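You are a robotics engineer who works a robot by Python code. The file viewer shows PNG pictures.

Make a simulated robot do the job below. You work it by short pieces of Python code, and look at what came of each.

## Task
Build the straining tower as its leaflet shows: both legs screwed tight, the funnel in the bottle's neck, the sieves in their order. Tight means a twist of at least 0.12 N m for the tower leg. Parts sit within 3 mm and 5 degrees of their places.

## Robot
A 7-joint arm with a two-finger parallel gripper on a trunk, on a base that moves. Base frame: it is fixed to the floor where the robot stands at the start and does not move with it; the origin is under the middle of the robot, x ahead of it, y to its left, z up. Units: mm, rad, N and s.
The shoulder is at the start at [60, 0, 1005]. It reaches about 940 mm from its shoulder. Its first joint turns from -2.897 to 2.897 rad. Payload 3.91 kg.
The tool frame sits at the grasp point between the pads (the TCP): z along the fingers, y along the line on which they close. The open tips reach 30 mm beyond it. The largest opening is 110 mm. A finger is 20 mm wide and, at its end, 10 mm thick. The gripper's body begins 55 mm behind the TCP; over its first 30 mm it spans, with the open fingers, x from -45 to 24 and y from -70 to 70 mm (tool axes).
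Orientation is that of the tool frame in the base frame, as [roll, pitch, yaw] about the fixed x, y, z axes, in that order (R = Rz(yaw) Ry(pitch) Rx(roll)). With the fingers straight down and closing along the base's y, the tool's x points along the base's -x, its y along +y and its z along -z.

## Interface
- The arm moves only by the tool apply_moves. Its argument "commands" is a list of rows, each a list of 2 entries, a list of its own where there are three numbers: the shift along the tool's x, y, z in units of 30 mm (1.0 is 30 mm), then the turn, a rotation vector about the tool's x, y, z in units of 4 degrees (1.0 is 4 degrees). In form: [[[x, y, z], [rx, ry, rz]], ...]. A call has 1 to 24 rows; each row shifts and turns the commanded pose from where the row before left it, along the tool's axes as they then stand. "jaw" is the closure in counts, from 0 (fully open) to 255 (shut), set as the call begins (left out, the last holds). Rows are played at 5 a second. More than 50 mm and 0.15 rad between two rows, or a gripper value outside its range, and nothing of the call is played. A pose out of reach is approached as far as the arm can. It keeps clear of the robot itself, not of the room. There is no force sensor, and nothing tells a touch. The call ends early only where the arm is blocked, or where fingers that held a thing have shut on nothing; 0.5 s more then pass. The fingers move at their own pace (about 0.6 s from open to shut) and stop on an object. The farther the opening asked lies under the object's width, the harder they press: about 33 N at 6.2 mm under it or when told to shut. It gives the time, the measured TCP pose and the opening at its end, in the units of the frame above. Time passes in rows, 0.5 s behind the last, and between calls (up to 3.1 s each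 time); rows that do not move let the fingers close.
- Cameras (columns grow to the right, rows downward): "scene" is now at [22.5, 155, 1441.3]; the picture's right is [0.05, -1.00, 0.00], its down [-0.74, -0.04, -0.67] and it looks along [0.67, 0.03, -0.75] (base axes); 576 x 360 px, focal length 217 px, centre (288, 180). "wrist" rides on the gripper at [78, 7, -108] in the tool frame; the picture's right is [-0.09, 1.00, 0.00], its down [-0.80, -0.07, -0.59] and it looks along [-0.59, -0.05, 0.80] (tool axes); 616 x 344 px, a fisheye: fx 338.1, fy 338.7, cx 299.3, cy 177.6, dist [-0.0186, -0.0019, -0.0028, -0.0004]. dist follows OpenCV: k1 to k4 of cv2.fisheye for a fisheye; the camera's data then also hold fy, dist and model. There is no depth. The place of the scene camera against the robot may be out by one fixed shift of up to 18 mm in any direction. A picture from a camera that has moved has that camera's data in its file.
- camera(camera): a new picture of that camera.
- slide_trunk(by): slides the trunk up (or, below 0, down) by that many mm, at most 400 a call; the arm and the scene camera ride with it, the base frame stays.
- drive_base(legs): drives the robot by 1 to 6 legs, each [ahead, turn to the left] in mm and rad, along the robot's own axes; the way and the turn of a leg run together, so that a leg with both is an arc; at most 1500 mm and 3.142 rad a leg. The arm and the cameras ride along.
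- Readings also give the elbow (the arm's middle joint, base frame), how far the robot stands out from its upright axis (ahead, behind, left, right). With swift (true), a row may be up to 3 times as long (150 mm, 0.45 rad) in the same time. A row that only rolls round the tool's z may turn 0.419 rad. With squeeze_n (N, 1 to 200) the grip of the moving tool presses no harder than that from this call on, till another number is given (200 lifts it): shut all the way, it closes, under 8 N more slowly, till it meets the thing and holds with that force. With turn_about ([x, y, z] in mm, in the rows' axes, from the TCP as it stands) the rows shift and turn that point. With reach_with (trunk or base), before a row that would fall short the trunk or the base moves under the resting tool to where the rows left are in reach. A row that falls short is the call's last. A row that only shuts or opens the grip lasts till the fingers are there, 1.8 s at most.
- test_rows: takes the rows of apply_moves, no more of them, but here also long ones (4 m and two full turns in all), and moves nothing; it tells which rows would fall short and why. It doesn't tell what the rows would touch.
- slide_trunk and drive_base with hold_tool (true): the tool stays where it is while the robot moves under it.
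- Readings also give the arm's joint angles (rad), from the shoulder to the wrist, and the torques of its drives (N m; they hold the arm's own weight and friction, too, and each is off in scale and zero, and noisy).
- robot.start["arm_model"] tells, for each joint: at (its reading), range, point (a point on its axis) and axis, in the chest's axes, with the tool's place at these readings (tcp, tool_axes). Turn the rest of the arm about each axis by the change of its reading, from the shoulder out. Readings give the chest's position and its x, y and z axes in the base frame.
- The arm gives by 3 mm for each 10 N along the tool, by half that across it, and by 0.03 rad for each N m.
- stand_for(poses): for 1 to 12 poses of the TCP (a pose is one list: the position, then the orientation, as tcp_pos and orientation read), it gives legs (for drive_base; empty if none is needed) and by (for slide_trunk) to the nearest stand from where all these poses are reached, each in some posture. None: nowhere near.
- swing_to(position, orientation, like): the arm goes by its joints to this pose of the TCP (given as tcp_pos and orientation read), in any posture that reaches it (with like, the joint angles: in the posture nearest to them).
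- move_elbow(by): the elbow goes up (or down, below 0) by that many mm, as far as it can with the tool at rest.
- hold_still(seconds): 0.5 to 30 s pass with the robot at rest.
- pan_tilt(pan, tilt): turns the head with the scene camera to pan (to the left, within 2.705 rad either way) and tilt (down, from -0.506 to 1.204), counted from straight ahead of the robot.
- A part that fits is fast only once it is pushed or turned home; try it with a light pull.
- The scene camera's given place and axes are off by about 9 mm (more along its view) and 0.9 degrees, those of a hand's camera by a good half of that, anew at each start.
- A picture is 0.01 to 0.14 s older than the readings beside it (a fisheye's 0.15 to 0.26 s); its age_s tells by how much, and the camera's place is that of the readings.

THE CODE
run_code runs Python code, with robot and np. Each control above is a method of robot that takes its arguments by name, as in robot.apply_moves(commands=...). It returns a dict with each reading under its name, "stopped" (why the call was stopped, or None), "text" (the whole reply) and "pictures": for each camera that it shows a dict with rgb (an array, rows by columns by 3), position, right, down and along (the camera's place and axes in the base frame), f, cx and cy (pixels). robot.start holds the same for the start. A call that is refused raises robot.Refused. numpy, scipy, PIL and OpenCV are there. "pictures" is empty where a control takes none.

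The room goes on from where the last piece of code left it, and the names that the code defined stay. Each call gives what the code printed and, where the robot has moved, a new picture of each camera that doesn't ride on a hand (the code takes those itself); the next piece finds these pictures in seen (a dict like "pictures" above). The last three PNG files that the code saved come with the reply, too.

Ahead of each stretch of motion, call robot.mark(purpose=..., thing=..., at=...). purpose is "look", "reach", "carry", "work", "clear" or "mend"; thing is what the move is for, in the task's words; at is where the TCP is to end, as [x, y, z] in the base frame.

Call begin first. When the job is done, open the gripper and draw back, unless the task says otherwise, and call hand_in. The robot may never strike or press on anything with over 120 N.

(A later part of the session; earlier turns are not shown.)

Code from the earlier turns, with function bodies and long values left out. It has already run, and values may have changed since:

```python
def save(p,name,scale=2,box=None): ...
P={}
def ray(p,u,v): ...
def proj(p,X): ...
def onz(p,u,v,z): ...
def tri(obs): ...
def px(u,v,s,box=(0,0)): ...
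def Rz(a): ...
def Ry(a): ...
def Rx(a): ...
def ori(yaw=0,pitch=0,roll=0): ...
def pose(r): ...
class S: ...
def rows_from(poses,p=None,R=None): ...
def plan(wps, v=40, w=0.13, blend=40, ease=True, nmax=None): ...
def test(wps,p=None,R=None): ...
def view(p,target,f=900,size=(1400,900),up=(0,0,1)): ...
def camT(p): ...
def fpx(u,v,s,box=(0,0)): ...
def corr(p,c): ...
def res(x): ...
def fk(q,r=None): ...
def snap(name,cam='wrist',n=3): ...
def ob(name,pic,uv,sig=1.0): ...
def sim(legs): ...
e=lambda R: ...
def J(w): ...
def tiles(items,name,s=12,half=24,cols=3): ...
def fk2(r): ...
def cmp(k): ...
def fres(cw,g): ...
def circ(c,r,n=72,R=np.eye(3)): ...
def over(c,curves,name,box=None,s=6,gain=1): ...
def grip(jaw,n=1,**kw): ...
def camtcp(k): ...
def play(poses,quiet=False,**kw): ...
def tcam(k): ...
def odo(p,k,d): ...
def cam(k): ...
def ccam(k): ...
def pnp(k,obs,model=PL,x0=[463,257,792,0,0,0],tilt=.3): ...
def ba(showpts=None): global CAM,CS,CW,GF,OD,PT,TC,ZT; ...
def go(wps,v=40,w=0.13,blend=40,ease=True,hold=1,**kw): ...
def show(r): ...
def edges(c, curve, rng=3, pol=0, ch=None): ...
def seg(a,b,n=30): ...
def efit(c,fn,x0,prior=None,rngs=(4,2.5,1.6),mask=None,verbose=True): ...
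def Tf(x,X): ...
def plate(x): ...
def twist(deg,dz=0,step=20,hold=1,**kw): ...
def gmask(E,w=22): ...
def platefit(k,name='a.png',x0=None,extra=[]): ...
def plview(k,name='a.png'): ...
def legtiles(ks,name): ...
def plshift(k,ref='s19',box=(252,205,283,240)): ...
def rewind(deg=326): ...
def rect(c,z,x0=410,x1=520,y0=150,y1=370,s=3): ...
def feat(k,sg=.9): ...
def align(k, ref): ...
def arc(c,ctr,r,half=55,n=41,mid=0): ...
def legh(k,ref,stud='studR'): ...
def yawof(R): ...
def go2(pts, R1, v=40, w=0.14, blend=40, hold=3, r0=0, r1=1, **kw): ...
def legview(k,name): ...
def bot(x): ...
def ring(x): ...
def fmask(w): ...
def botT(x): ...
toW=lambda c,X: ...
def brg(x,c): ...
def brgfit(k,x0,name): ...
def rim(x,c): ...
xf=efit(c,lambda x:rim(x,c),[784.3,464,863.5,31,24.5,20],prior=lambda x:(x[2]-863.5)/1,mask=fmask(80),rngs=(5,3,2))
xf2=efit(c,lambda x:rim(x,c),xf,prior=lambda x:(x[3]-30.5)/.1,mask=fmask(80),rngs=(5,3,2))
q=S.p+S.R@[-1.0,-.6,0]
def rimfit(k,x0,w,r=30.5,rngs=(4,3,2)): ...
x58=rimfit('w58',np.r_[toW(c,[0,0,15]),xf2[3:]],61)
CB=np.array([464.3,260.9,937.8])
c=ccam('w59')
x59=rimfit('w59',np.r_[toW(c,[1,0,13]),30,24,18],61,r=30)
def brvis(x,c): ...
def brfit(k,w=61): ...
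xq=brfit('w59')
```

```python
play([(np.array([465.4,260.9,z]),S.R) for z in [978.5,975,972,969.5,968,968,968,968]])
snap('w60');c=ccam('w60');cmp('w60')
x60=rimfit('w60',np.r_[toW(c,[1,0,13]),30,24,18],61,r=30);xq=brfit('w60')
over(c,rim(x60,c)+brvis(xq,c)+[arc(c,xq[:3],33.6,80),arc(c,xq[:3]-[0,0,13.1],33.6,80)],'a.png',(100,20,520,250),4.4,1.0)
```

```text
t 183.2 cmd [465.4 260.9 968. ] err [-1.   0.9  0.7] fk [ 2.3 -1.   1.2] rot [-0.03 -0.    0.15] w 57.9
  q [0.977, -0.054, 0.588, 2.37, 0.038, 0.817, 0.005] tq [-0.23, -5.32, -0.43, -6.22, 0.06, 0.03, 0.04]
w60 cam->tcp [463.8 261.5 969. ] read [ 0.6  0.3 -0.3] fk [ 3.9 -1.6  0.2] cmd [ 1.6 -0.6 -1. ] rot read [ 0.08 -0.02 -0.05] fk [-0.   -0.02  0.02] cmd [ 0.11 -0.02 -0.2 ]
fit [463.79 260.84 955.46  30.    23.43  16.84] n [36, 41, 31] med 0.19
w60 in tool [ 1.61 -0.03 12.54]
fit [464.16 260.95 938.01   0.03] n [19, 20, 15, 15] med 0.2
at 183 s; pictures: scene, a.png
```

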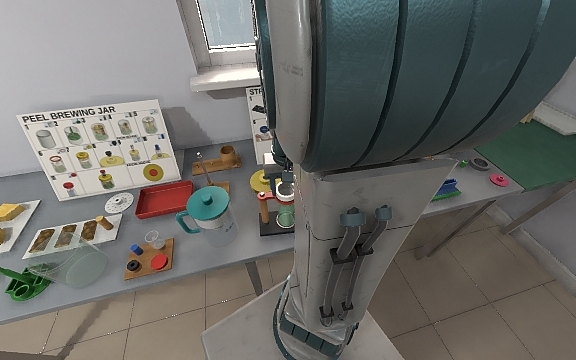

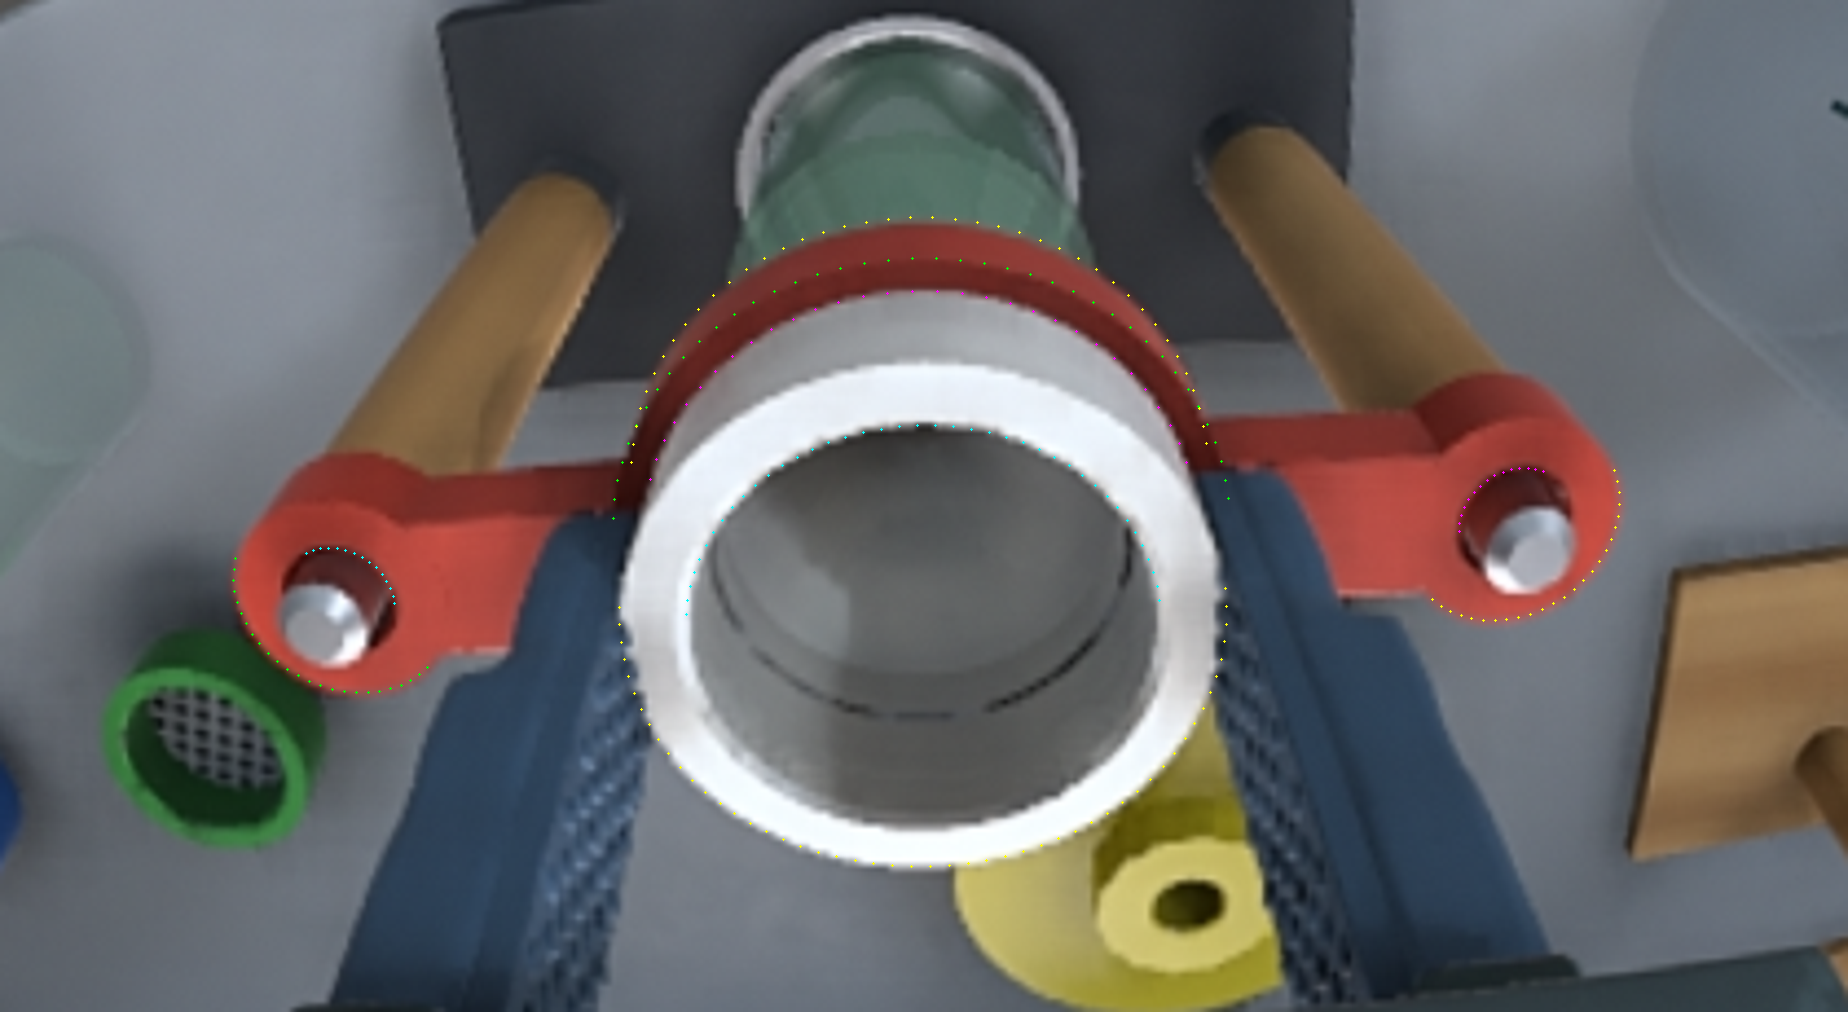

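```python
play([(np.array([465.5,260.9,966]),S.R)])
robot.mark(purpose='clear',thing='funnel',at=[465.5,260.9,1075])
play([(np.array([465.5,260.9,z]),S.R) for z in (966,967.5,967.5,967.5,967.5)],jaw=J(80))
snap('w61');x61=rimfit('w61',x60,80,r=30);brfit('w61',80)
e0=pose(S.last)[0]-S.p;z0=S.last['trunk travel left (down, up)'][1]
S.last=robot.slide_trunk(by=110);print(S.last['text'])
S.p=S.p+[0,0,z0-S.last['trunk travel left (down, up)'][1]];show(S.last)
snap('w62');save(P['w62'],'a.png',3)
for n,x0 in dict(blue=[612,-45],orange=[513,-58],green=[596,69]).items():
    for k in ['w2','w19','w22','w27','w28','w51','w58']:
        c=cam(k) if k=='w2' else ccam(k);u=proj(c,x0+[797])[0]
        if 35<u[0]<580 and 30<u[1]<235 and fmask(P[k]['width'])(u[None])[0]:
            print(n,k,end=' ');efit(c,lambda x:rim(x,c),x0+[797,30,24,18],prior=lambda x:np.r_[(x[3]-29.8)/.3,(x[2]-797)/.3],mask=fmask(P[k]['width']),rngs=(4,3,2))
```

```text
t 183.6 cmd [465.5 260.9 966. ] err [-1.1  0.9  2.7] fk [ 2.1 -0.4  2.8] rot [-0.03 -0.    0.15] w 57.9
  q [0.977, -0.052, 0.59, 2.37, 0.038, 0.817, 0.007] tq [-0.54, -3.5, -0.52, -5.08, -0.08, -0.14, 0.08]
t 185.0 cmd [465.5 260.9 967.5] err [-1.5  0.6  0.6] fk [ 2.9 -0.7  1.2] rot [-0.03 -0.    0.15] w 80.0
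  q [0.976, -0.052, 0.588, 2.37, 0.038, 0.813, 0.007] tq [-0.11, -5.37, -0.18, -6.18, -0.04, -0.02, 0.08]
fit [464.33 262.23 955.49  30.    23.49  17.  ] n [51, 41, 31] med 0.19
w61 in tool [ 1.18  1.34 12.01]
fit [463.96 261.46 938.3   -0.27] n [12, 13, 11, 12] med 0.18
t: 187.0
tcp_pos: [465.3, 261.2, 1077.1]
orientation: [-3.141, 0.0, -3.139]
width: 80.0
joint angles: [1.068, -0.052, 0.681, 2.37, 0.042, 0.812, 0.003]
joint torques: [-0.3, -5.36, -0.68, -6.61, 0.07, 0.08, 0.02]
elbow: [184.9, 258.5, 1497.3]
trunk travel left (down, up): [-560.0, 50.0]
robot x, y, heading: [111.7, 220.1, 0.423]
stands out: [399.0, 252.0, 258.0, 258.0]
chest position: [108.3, 221.1, 1114.9]
chest axes: [[0.9112, 0.412, 0.0001], [-0.412, 0.9112, -0.0002], [-0.0002, 0.0002, 1.0]]
head pan, tilt: [-0.548, 0.82]
t 187.0 cmd [ 465.5  260.9 1077.5] err [-0.2  0.3 -0.4] fk [3.  0.  0.4] rot [-0.03 -0.    0.15] w 80.0
  q [1.068, -0.052, 0.681, 2.37, 0.042, 0.812, 0.003] tq [-0.3, -5.36, -0.68, -6.61, 0.07, 0.08, 0.02]
blue w2 fit [610.84 -45.88 797.01  30.23  24.49  17.8 ] n [51, 41, 30] med 0.14
blue w27 fit [611.45 -45.84 797.    26.92  25.99  19.39] n [47, 39, 27] med 0.45
blue w58 fit [609.81 -46.13 797.01  29.87  23.73  17.91] n [32, 40, 31] med 0.13
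orange w2 fit [511.46 -58.91 797.01  30.37  23.97  -0.37] n [51, 41, 31] med 0.18
orange w28 fit [512.25 -56.47 797.    26.4   18.35  15.41] n [41, 36, 20] med 0.4
orange w58 fit [511.1  -59.36 797.01  30.03  23.79  17.87] n [51, 41, 27] med 0.1
green w2 fit [594.68  68.26 797.01  30.09  23.8    1.42] n [51, 40, 30] med 0.17
green w22 fit [593.99  68.53 797.02  30.25  24.05  18.16] n [51, 39, 31] med 0.2
green w27 fit [594.62  68.61 797.    26.87  26.2   18.12] n [40, 34, 19] med 0.45
green w28 fit [595.34  70.25 796.99  28.39  24.83  16.96] n [34, 34, 13] med 0.6
green w51 fit [597.35  70.56 796.99  29.77  22.9   17.36] n [27, 31, 19] med 0.48
green w58 fit [593.85  66.47 797.    29.8   23.39  18.88] n [51, 36, 31] med 0.19
at 187 s; pictures: scene, a.png
```

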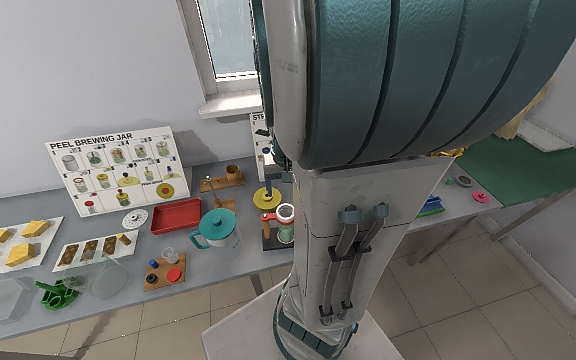

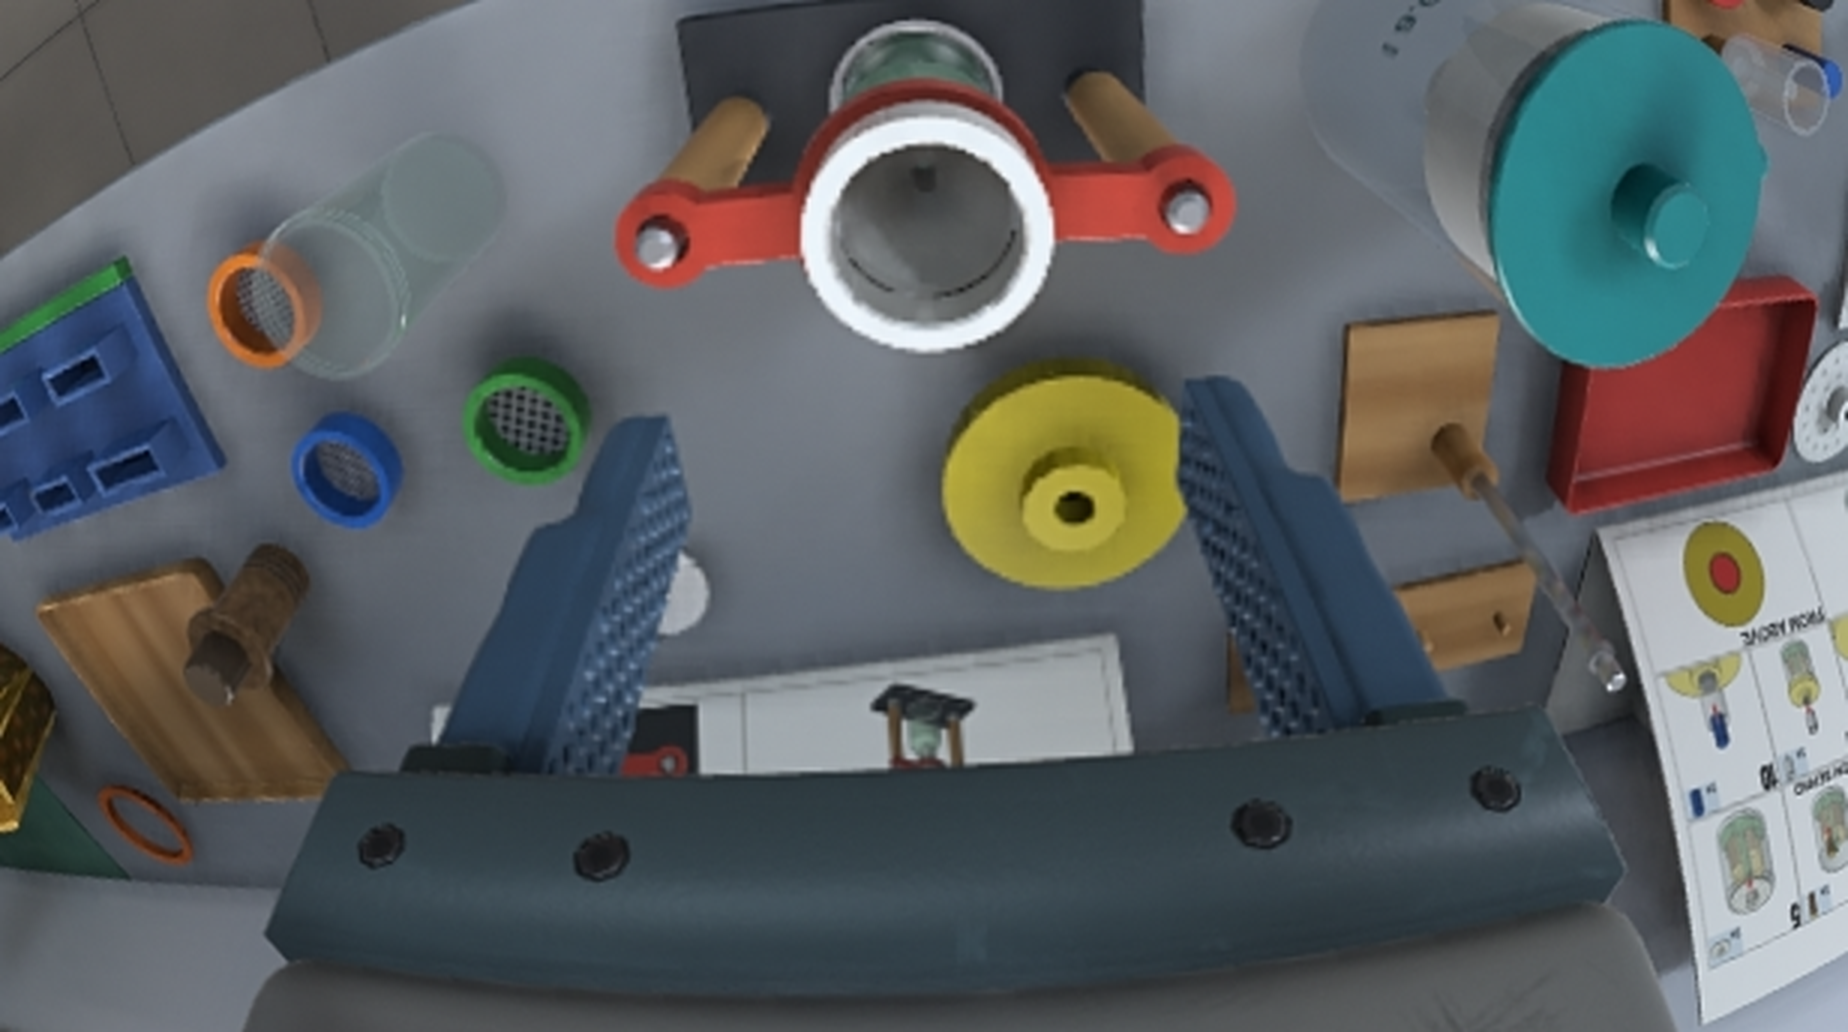

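```python
g=tri([(cam('w2'),*px(881,126,3)),(ccam('w62'),*px(333,294,3))]);print(g)
c=cam('w2');print(np.linalg.norm(onz(c,*px(778,126,3),g[0][2])-onz(c,*px(986,126,3),g[0][2]))/2,onz(ccam('w62'),*px(438,197,3),778))
print('brown',tri([(cam('s1'),*px(1107,438,3)),(ccam('w62'),*px(212,677,3))]),onz(ccam('w62'),*px(272,580,3),775))
c=ccam('w62');x62=rimfit('w62',x61,80,r=30,rngs=(3,2));brfit('w62',80)
test([([610.5,-46,900],ori(0)),([610.5,-46,813],ori(0)),([511,-59,900],ori(85)),([511,-59,813],ori(85)),([594,68,813],ori(45)),([705,106,813],ori(0))])
```

```text
(array([482.256,  48.984, 881.388]), [0.2, 0.2])
32.89040241688195 [479.862  47.567 778.   ]
brown (array([ 678.631, -134.501,  872.936]), [1.4, 1.4]) [ 687.448 -150.117  775.   ]
fit [463.4  262.27 957.01  30.    23.29  17.16] n [51, 41, 29] med 0.18
w62 in tool [  2.14   1.55 120.48]
fit [463.44 261.65 939.68  -0.2 ] n [25, 25, 15, 15] med 0.19
every row is in reach
at 187 s; pictures: scene
```

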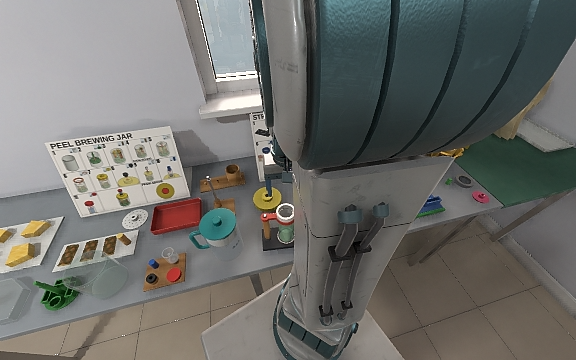

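```python
robot.mark(purpose='reach',thing='blue sieve',at=[610.5,-46,814])
go2([[600,-25,925],[610.5,-46,868]],-10,blend=50)
snap('w63');c=ccam('w63');cmp('w63')
xs=rimfit('w63',[610.5,-46,797,30,23.8,18],80,r=30,rngs=(6,3,2))
over(c,rim(xs,c),'a.png',None,3,1.1)
```

```text
t 190.0 cmd [610.5 -46.  868. ] err [1.3 1.3 0.5] fk [ 3.5 -0.3  0.8] rot [-0.19 -0.2   0.51] w 80.0
  q [1.21, 0.855, 0.288, 1.716, -0.377, 0.623, -0.117] tq [-0.27, -19.9, 1.76, -5.3, -0.04, -0.07, 0.04]
w63 cam->tcp [611.6 -45.2 867.9] read [0.2 0.5 0.6] fk [ 2.4 -1.2  0.9] cmd [-1.1 -0.8  0.1] rot read [ 0.01  0.03 -0.02] fk [ 0.11  0.13 -0.04] cmd [ 0.2   0.23 -0.53]
fit [607.63 -46.15 799.55  30.    23.93  18.39] n [51, 40, 29] med 0.2
w63 in tool [ 3.04 -0.48 68.44]
at 190 s; pictures: scene, a.png
```

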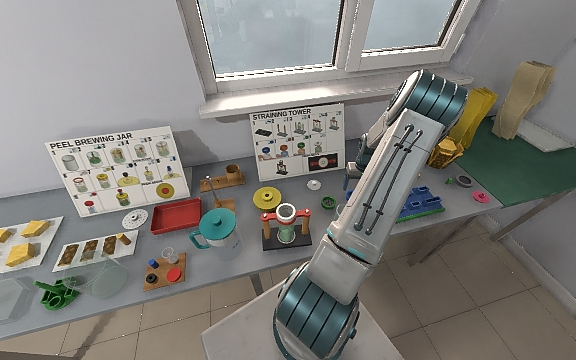

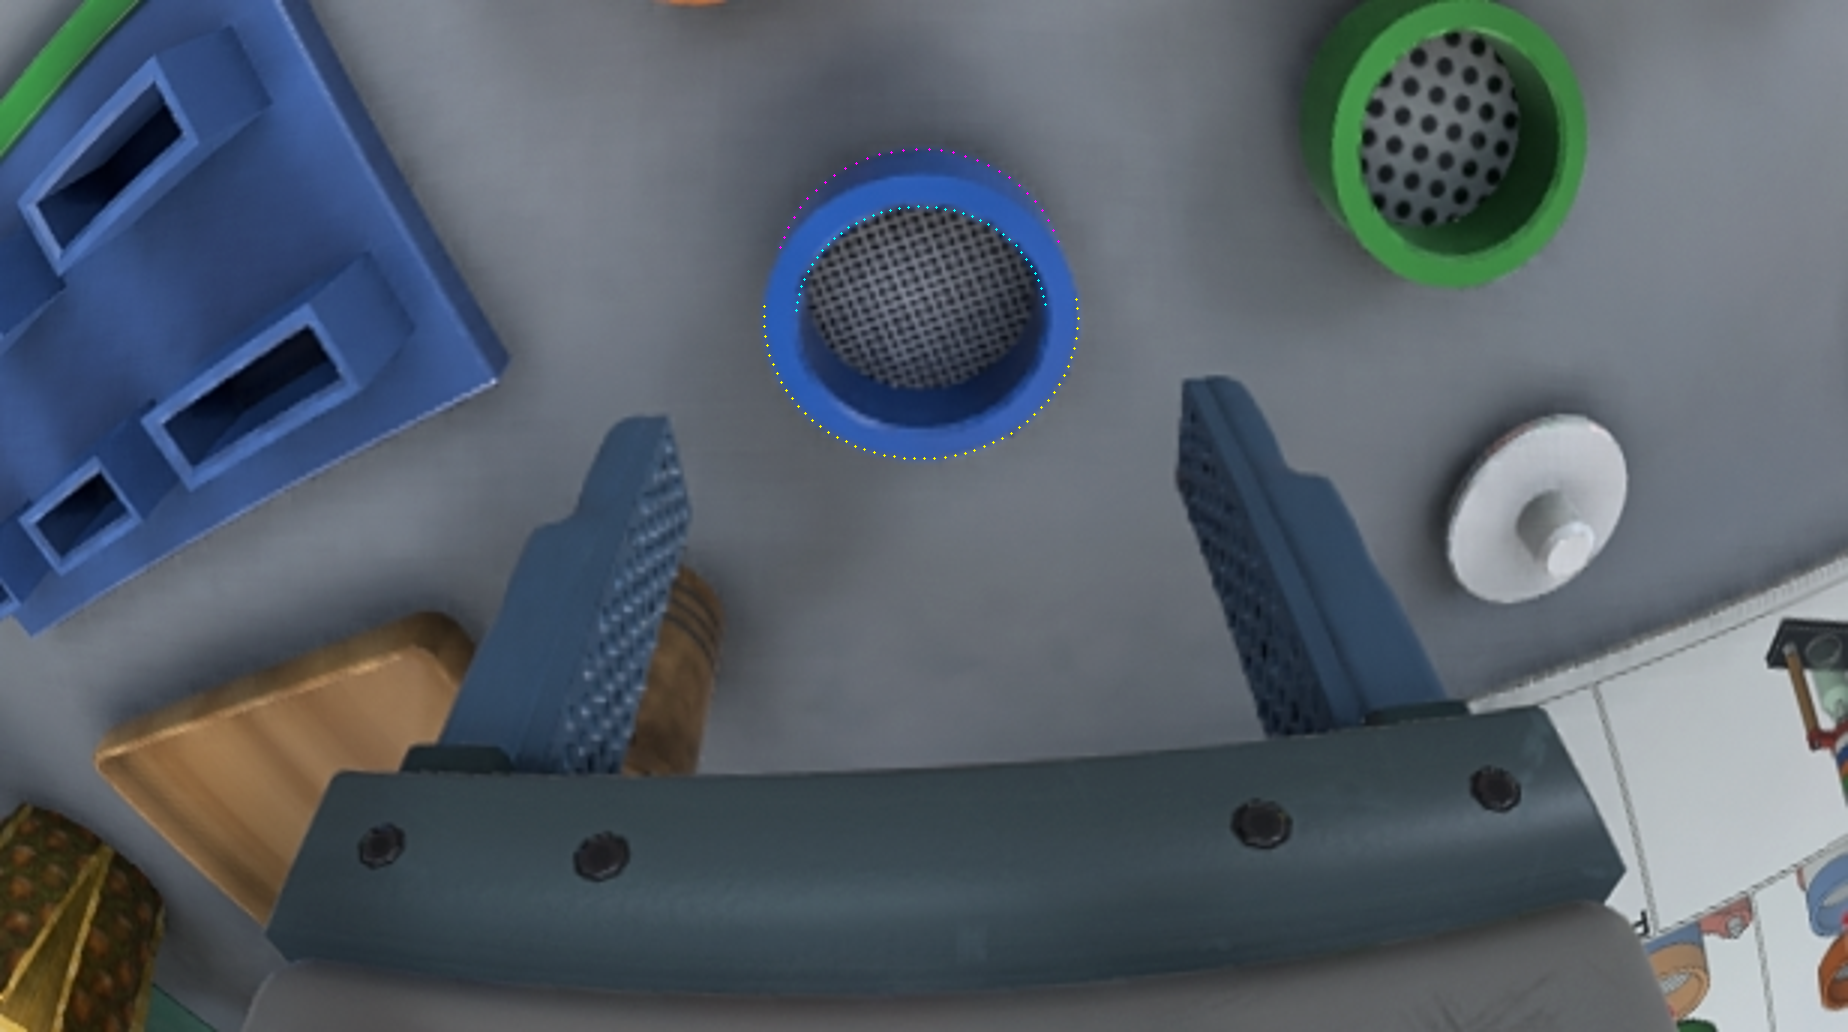

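```python
def pick(x,k,dz=16):
    go([([x[0],x[1],x[2]+dz+25],S.R),([x[0],x[1],x[2]+dz],S.R)],v=18,blend=10,hold=0)
    grip(255,n=4);snap(k);assert 56<S.last['width']<62
    return rimfit(k,x,60,r=30,rngs=(5,3,2))
x64=pick(xs,'w64');over(ccam('w64'),rim(x64,ccam('w64')),'b.png',(170,40,460,240),3.5,1.1)
robot.mark(purpose='carry',thing='blue sieve',at=[464,262,990])
go2([S.p+[0,0,90],[520,150,1045],[464,262,1050],[464,262,1025]],10,v=36,blend=40,r0=.2,r1=.9)
snap('w65');c=ccam('w65');cmp('w65')
h=(x64[:3]-ccam('w64')['t'])@ccam('w64')['R']
x65=rimfit('w65',np.r_[toW(c,h),x64[3:]],60,r=30,rngs=(3,2));xq=brfit('w65')
F=xq[:3]+[0.1,.7,17.3]
over(c,rim(x65,c)+brvis(xq,c)+[arc(c,F,30,80),arc(c,F,23.5,80)],'a.png',(100,20,520,250),4.4,1.0)
```

```text
t 191.5 cmd [607.6 -46.2 815.6] err [1.5 1.5 1.4] fk [ 4.5 -0.8  2.3] rot [-0.18 -0.2   0.63] w 80.0
  q [1.182, 0.953, 0.244, 1.698, -0.398, 0.534, -0.101] tq [-0.77, -20.29, 1.53, -4.75, -0.03, -0.03, 0.11]
t 192.7 cmd [607.6 -46.2 815.6] err [1.8 1.4 1. ] fk [ 5.  -0.1  1.6] rot [-0.18 -0.2   0.63] w 58.4
  q [1.18, 0.955, 0.244, 1.696, -0.398, 0.536, -0.103] tq [-0.22, -20.84, 1.69, -4.58, -0.03, -0.04, 0.03]
fit [606.7  -46.08 799.83  30.    23.13  17.42] n [35, 32, 31] med 0.21
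w64 in tool [ 0.99 -0.05 15.72]
t 196.6 cmd [ 464.  262. 1025.] err [-1.9 -0.4 -0.4] fk [ 2.1 -0.6  0.4] rot [ 0.15 -0.11  0.32] w 58.4
  q [0.963, 0.082, 0.613, 2.447, -0.079, 0.625, 0.133] tq [0.3, -7.06, 0.06, -5.81, 0.08, 0.07, -0.02]
w65 cam->tcp [ 464.4  263.1 1025.4] read [-2.3 -1.5 -0.8] fk [ 1.6 -1.7 -0.1] cmd [-0.4 -1.1 -0.4] rot read [0.02 0.22 0.17] fk [-0.04  0.12  0.07] cmd [-0.13  0.33 -0.15]
fit [ 463.18  262.08 1009.25   30.     23.59   17.69] n [34, 40, 29] med 0.18
w65 in tool [ 0.88  0.05 15.75]
fit [464.55 261.44 938.86  -0.26] n [25, 25, 15, 15] med 0.2
at 197 s; pictures: scene, b.png, a.png
```

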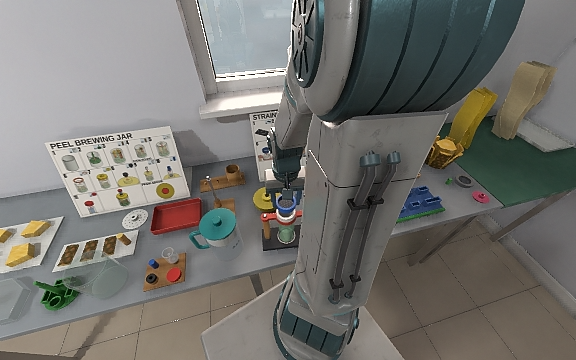

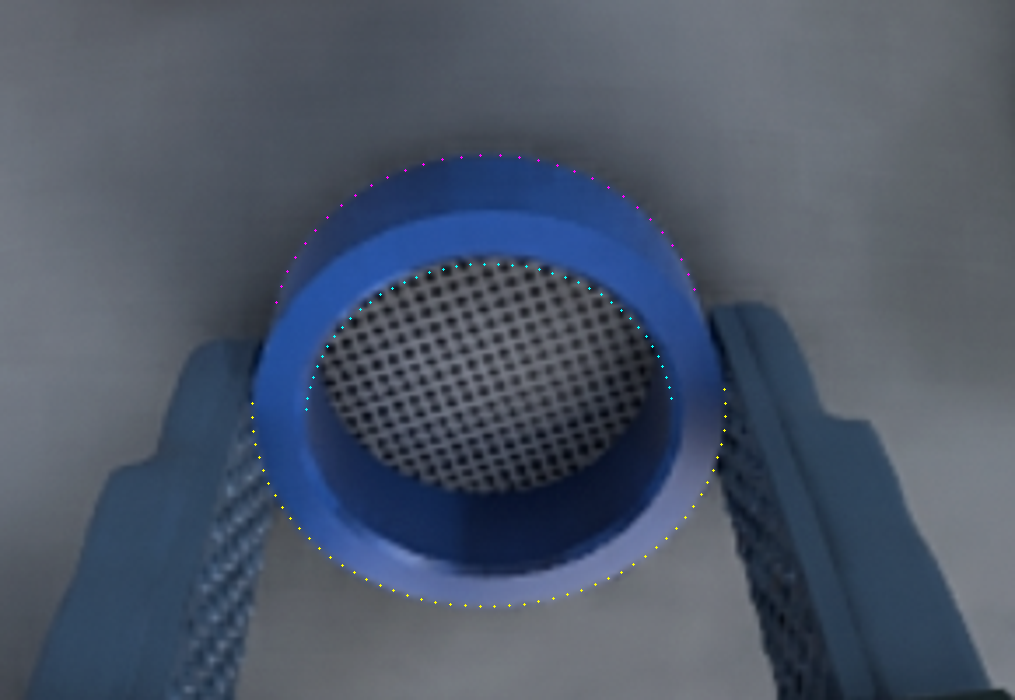

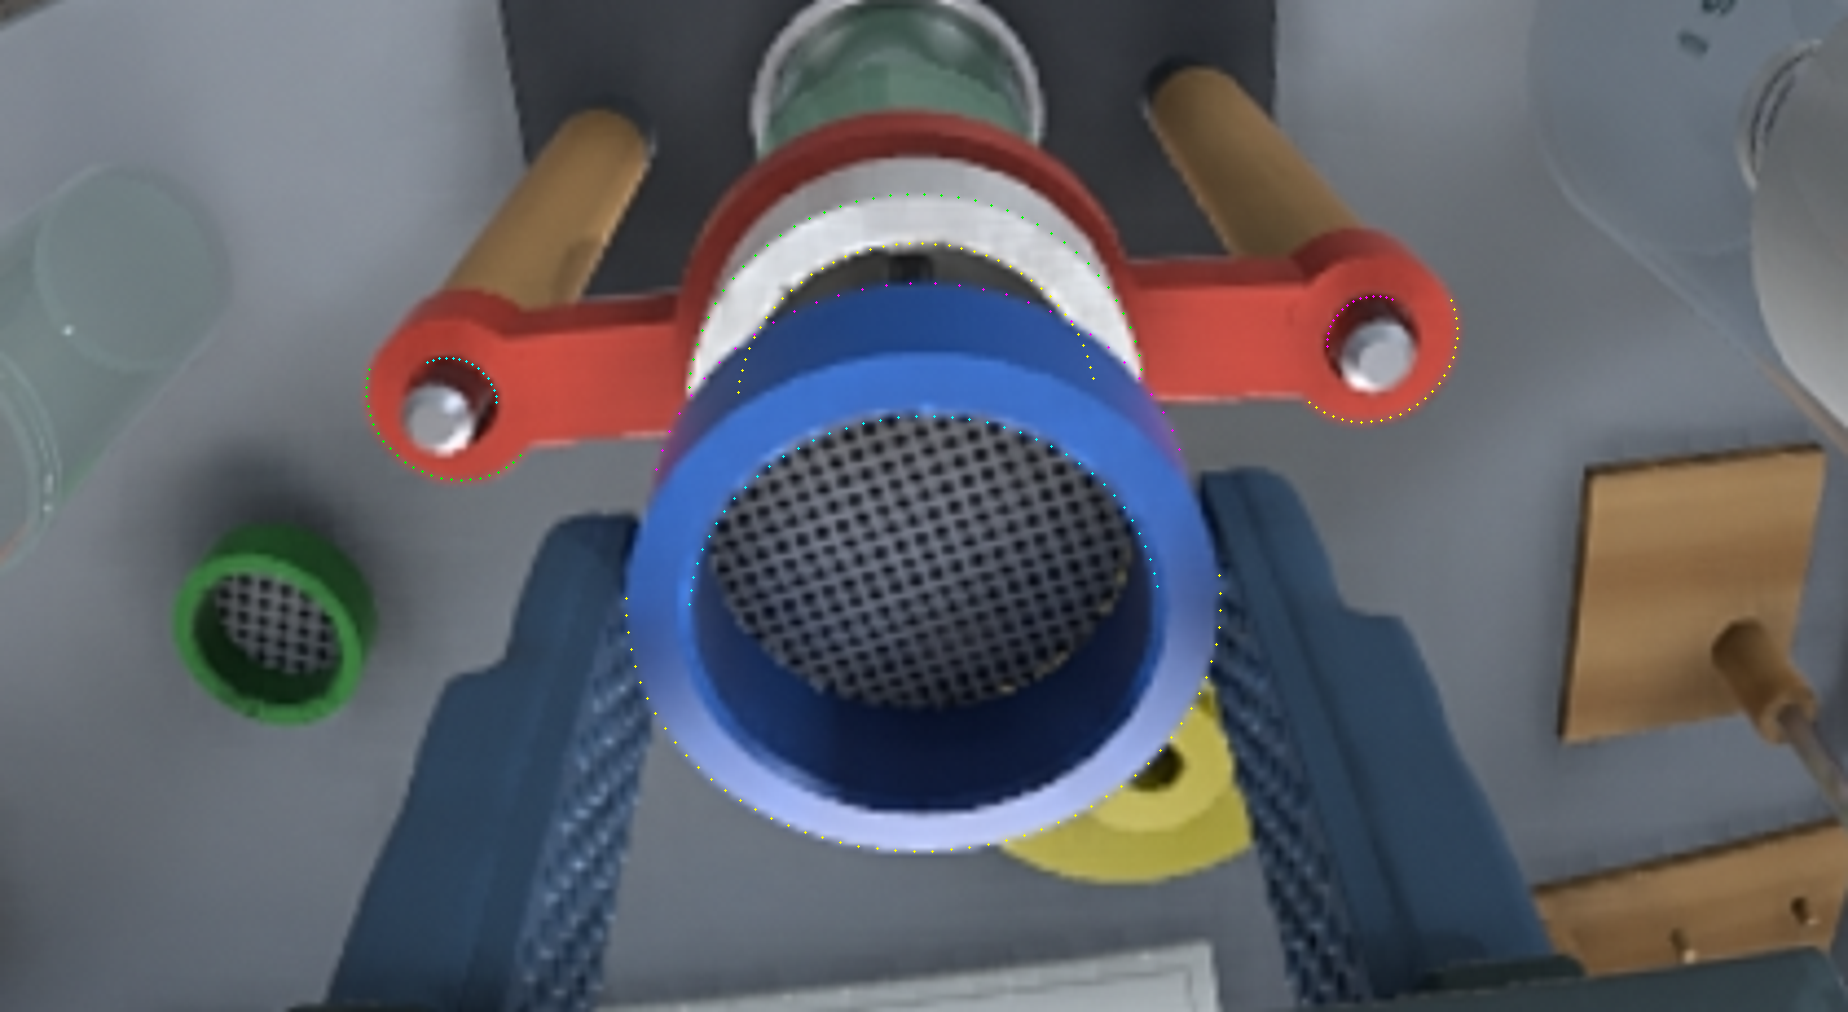

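```python
def seat(F,xh,k,press=2,H=17.6):
    d=F-xh[:3];z1=S.p[2]+d[2]+H;xy=S.p[:2]+d[:2]
    zs=[z1+a for a in (27,19,13,9,6,3,.5) if z1+a<S.p[2]-3]+[z1-press]*4
    play([(np.r_[xy,z],S.R) for z in zs]);snap(k);c=ccam(k)
    x=rimfit(k,np.r_[F[:2],F[2]+H-press,xh[3:]],60,r=30,rngs=(3,2));q=brfit(k);print('over bridge',x[:3]-q[:3])
    over(c,rim(x,c)+brvis(q,c),'a.png',(100,20,520,250),4,1.0);return x
x66=seat(F,x65,'w66')
```

```text
t 198.9 cmd [465.5 262.1 987.5] err [-0.5  0.   1.1] fk [ 2.6 -0.8  2.1] rot [-0.09 -0.23  0.32] w 58.4
  q [0.953, 0.202, 0.625, 2.475, -0.246, 0.511, 0.298] tq [0.03, -7.65, 0.53, -4.03, -0.02, -0.03, -0.02]
fit [464.42 262.01 971.98  30.    23.45  17.08] n [35, 39, 29] med 0.21
w66 in tool [ 1.11 -0.02 15.53]
fit [464.2  261.55 936.96  -0.24] n [24, 24, 15, 15] med 0.21
over bridge [ 0.224  0.461 35.016]
at 199 s; pictures: scene, a.png
```

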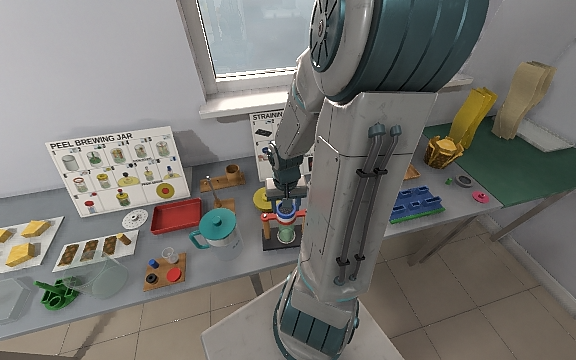

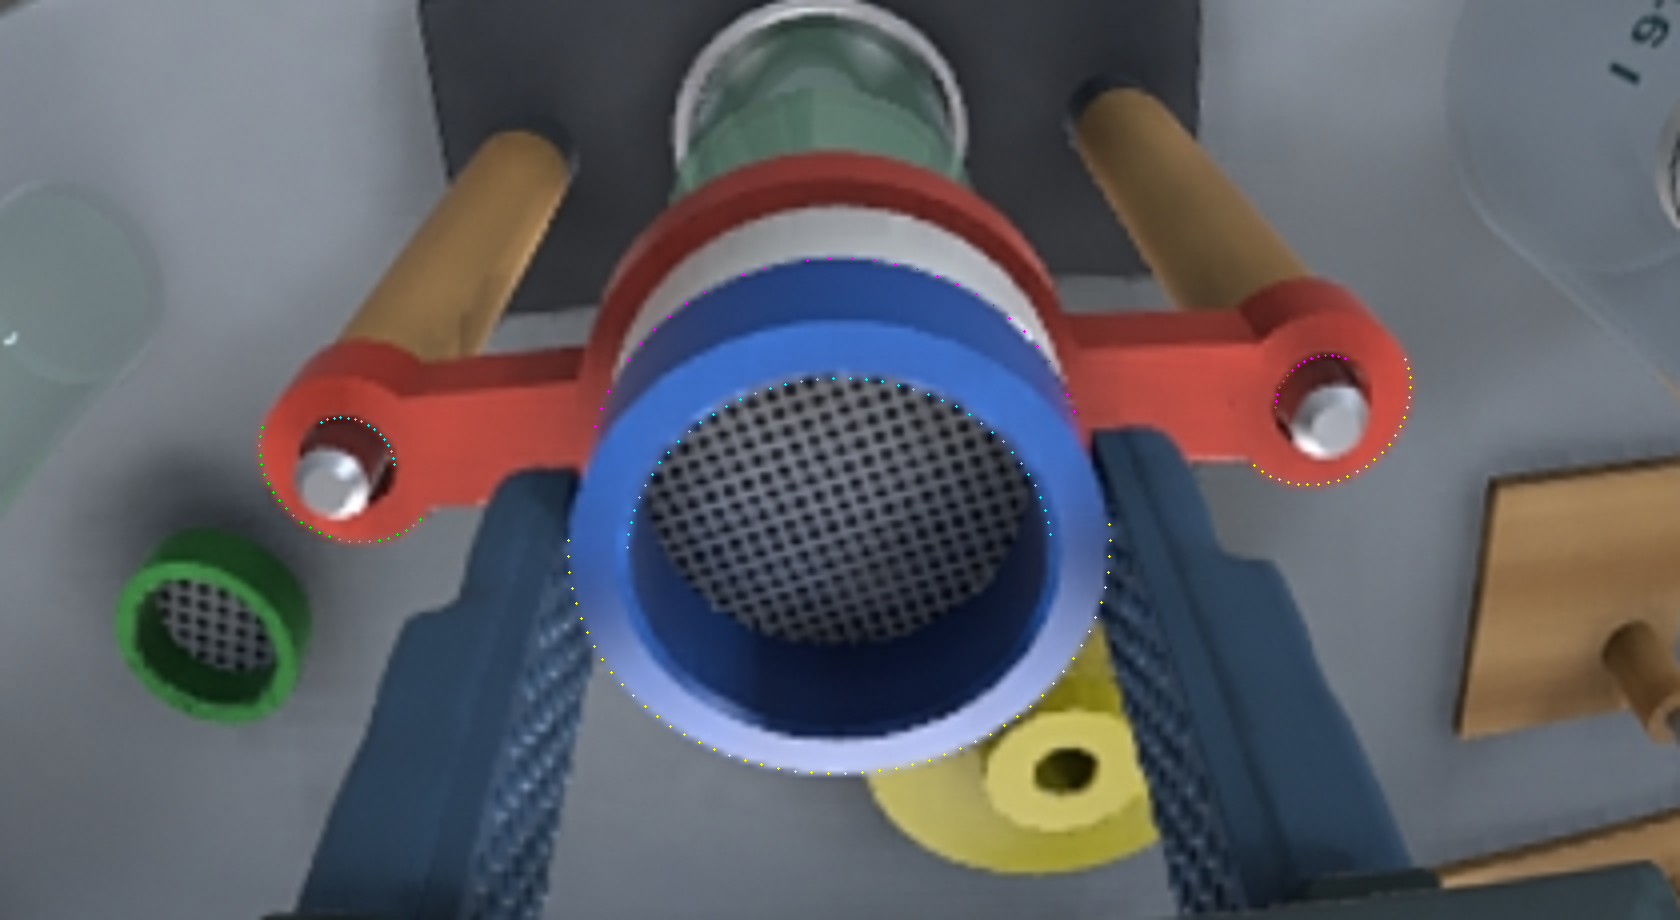

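```python
robot.mark(purpose='clear',thing='blue sieve',at=[465.5,262,1030])
play([(S.p,S.R),(S.p+[0,0,1.2],S.R)],jaw=J(78))
robot.mark(purpose='reach',thing='orange sieve',at=[510,-59,815.5])
go2([S.p+[0,0,45],[480,170,1025],[510,-59.5,965],[510,-59.5,868]],82,blend=35,r0=.1,r1=.85)
snap('w67');c=ccam('w67');cmp('w67')
xs=rimfit('w67',[510,-59.5,799.7,30,23.8,18],78,r=30,rngs=(6,3,2))
over(c,rim(xs,c)+[circ(g[0],33)],'a.png',None,3,1.1);print('glass in tool',(g[0]-c['t'])@c['R'])
```

```text
t 200.0 cmd [465.5 262.1 988.7] err [-0.4  0.  -0.6] fk [ 2.8 -0.4  0.9] rot [-0.09 -0.23  0.32] w 77.6
  q [0.951, 0.202, 0.625, 2.475, -0.248, 0.51, 0.298] tq [0.33, -8.62, 0.82, -4.88, 0.04, 0.1, 0.02]
t 203.9 cmd [510.  -59.5 868. ] err [ 1.3 -0.4 -0.4] fk [ 5.3 -0.2  0.2] rot [0.01 0.09 0.37] w 77.6
  q [1.518, 0.789, 0.471, 1.976, -0.674, 0.539, -1.587] tq [-0.19, -18.36, 2.81, -3.87, -0.03, -0.02, 0.08]
w67 cam->tcp [511.3 -60.2 868.5] read [-0.   0.3 -0.9] fk [ 4.   0.5 -0.3] cmd [-1.3  0.7 -0.5] rot read [-0.18  0.07 -0.06] fk [0.02 0.03 0.07] cmd [-0.19 -0.02 -0.43]
fit [507.53 -57.46 800.56  30.    23.48  17.3 ] n [51, 40, 30] med 0.18
w67 in tool [-1.54  2.63 67.45]
glass in tool [-103.916   41.804  -13.104]
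at 204 s; pictures: scene, a.png
```

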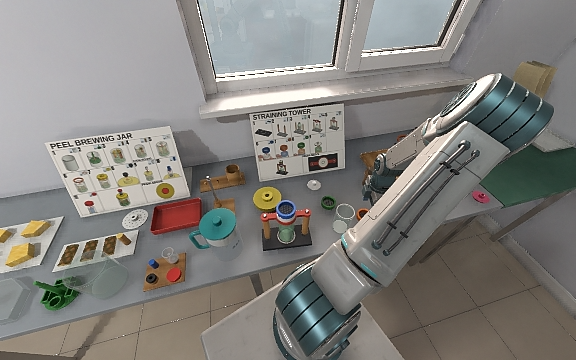

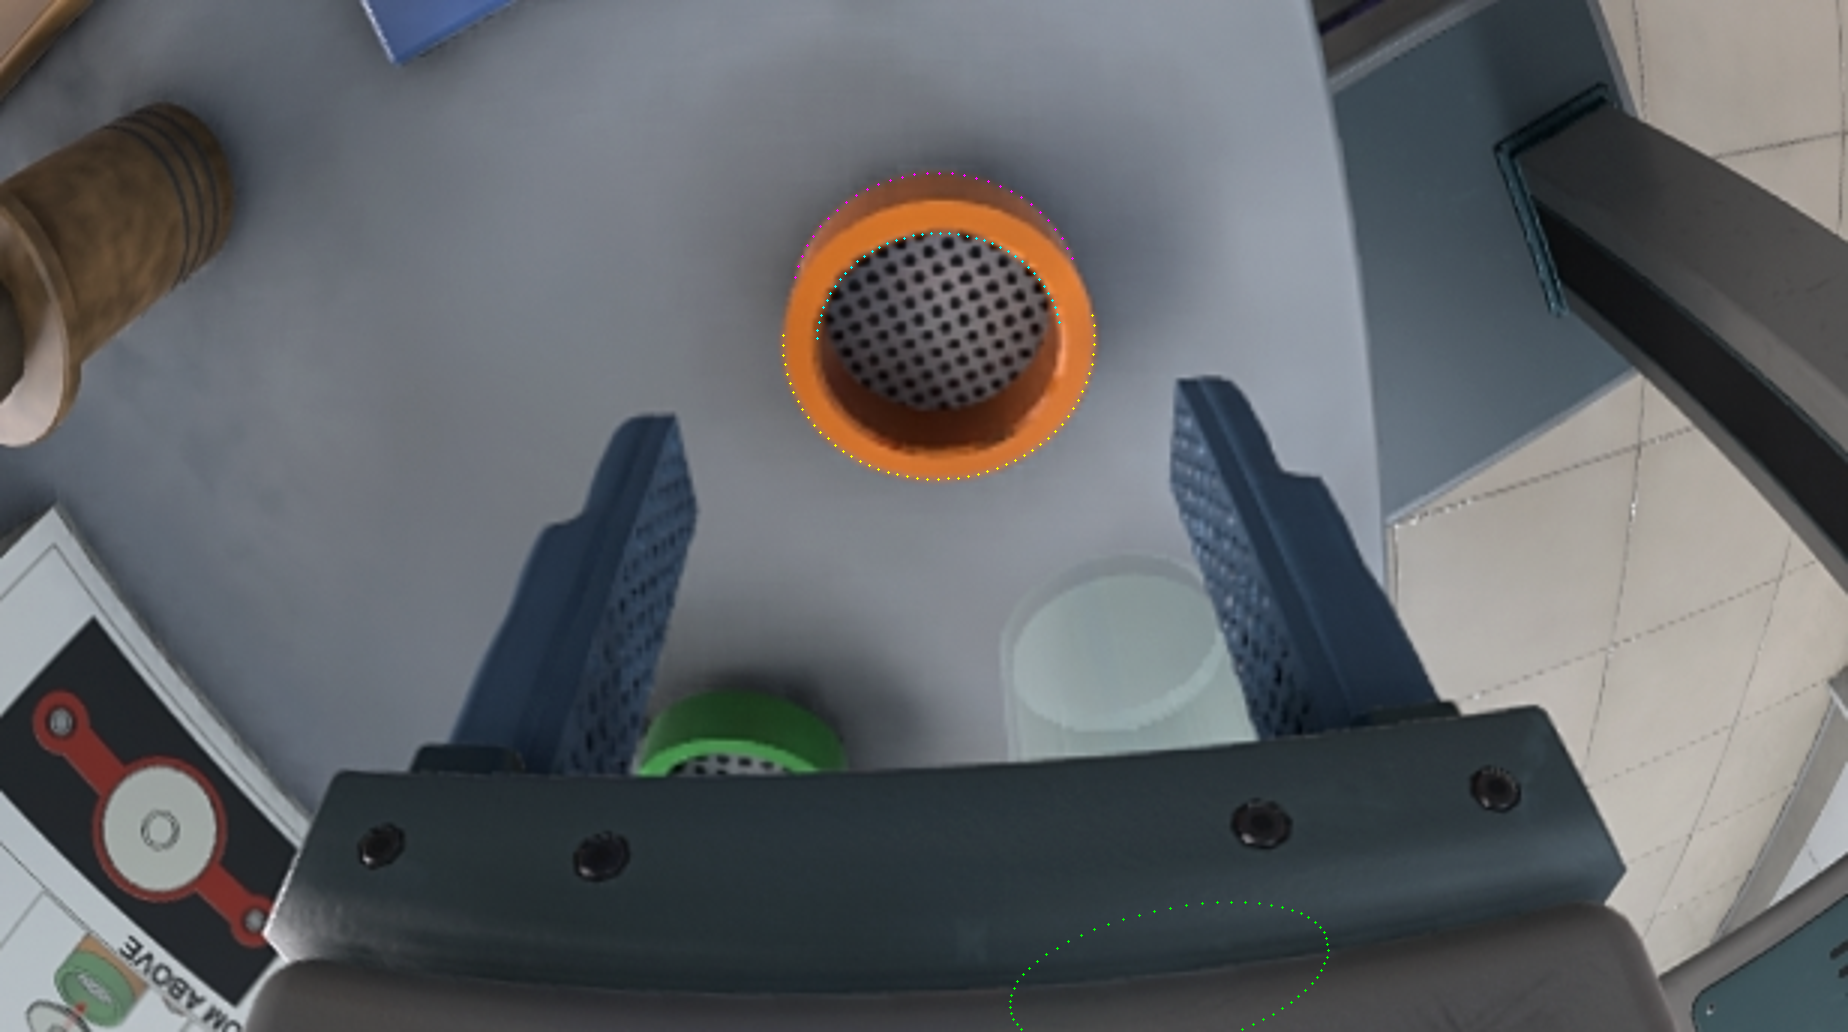

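```python
x68=pick(xs,'w68')
robot.mark(purpose='carry',thing='orange sieve',at=[465,262,1007])
go2([S.p+[0,0,165],[478,170,1066],[465,262,1066],[465,262,1042]],12-82,v=36,blend=40,r0=.2,r1=.9)
def hover(k,kp,xp,n):
    snap(k);c=ccam(k);h=(xp[:3]-ccam(kp)['t'])@ccam(kp)['R']
    x=rimfit(k,np.r_[toW(c,h),xp[3:]],60,r=30,rngs=(3,2));xq=brfit(k);F=xq[:3]+[0.2,.5,17.5*n]
    over(c,rim(x,c)+brvis(xq,c)+[arc(c,F,30,80),arc(c,F,23.5,80)],'a.png',(100,20,520,250),4.4,1.1);print('F',F);return x,F
x69,F=hover('w69','w68',x68,2)
```

```text
t 205.4 cmd [507.5 -57.5 816.6] err [2.1 0.7 1.1] fk [ 5.1 -0.7  1.4] rot [0.   0.03 0.37] w 77.6
  q [1.449, 0.885, 0.377, 1.962, -0.738, 0.436, -1.525] tq [-0.49, -18.31, 2.14, -3.73, -0.12, -0.1, 0.09]
t 206.6 cmd [507.5 -57.5 816.6] err [2.4 0.5 0.7] fk [ 5.1 -1.   0.8] rot [0.19 0.12 0.25] w 58.7
  q [1.449, 0.887, 0.377, 1.96, -0.738, 0.438, -1.525] tq [-0.03, -18.71, 2.34, -3.39, -0.02, -0.05, 0.05]
fit [507.4  -58.09 800.62  30.    23.44  16.69] n [35, 39, 31] med 0.21
w68 in tool [ 0.68  0.01 15.94]
t 210.7 cmd [ 465.  262. 1042.] err [-1.2  0.4  0.4] fk [ 2.6 -0.8  1.4] rot [ 0.09 -0.27  0.7 ] w 58.7
  q [1.148, 0.038, 0.789, 2.423, -0.04, 0.686, -0.124] tq [0.21, -6.33, -0.11, -5.71, 0.02, 0.13, -0.03]
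fit [ 464.49  261.9  1026.23   30.     23.48   17.06] n [34, 41, 28] med 0.24
w69 in tool [ 0.61 -0.01 15.77]
fit [464.08 261.22 938.53  -0.22] n [25, 25, 15, 15] med 0.19
F [464.278 261.718 973.531]
at 211 s; pictures: scene, a.png
```

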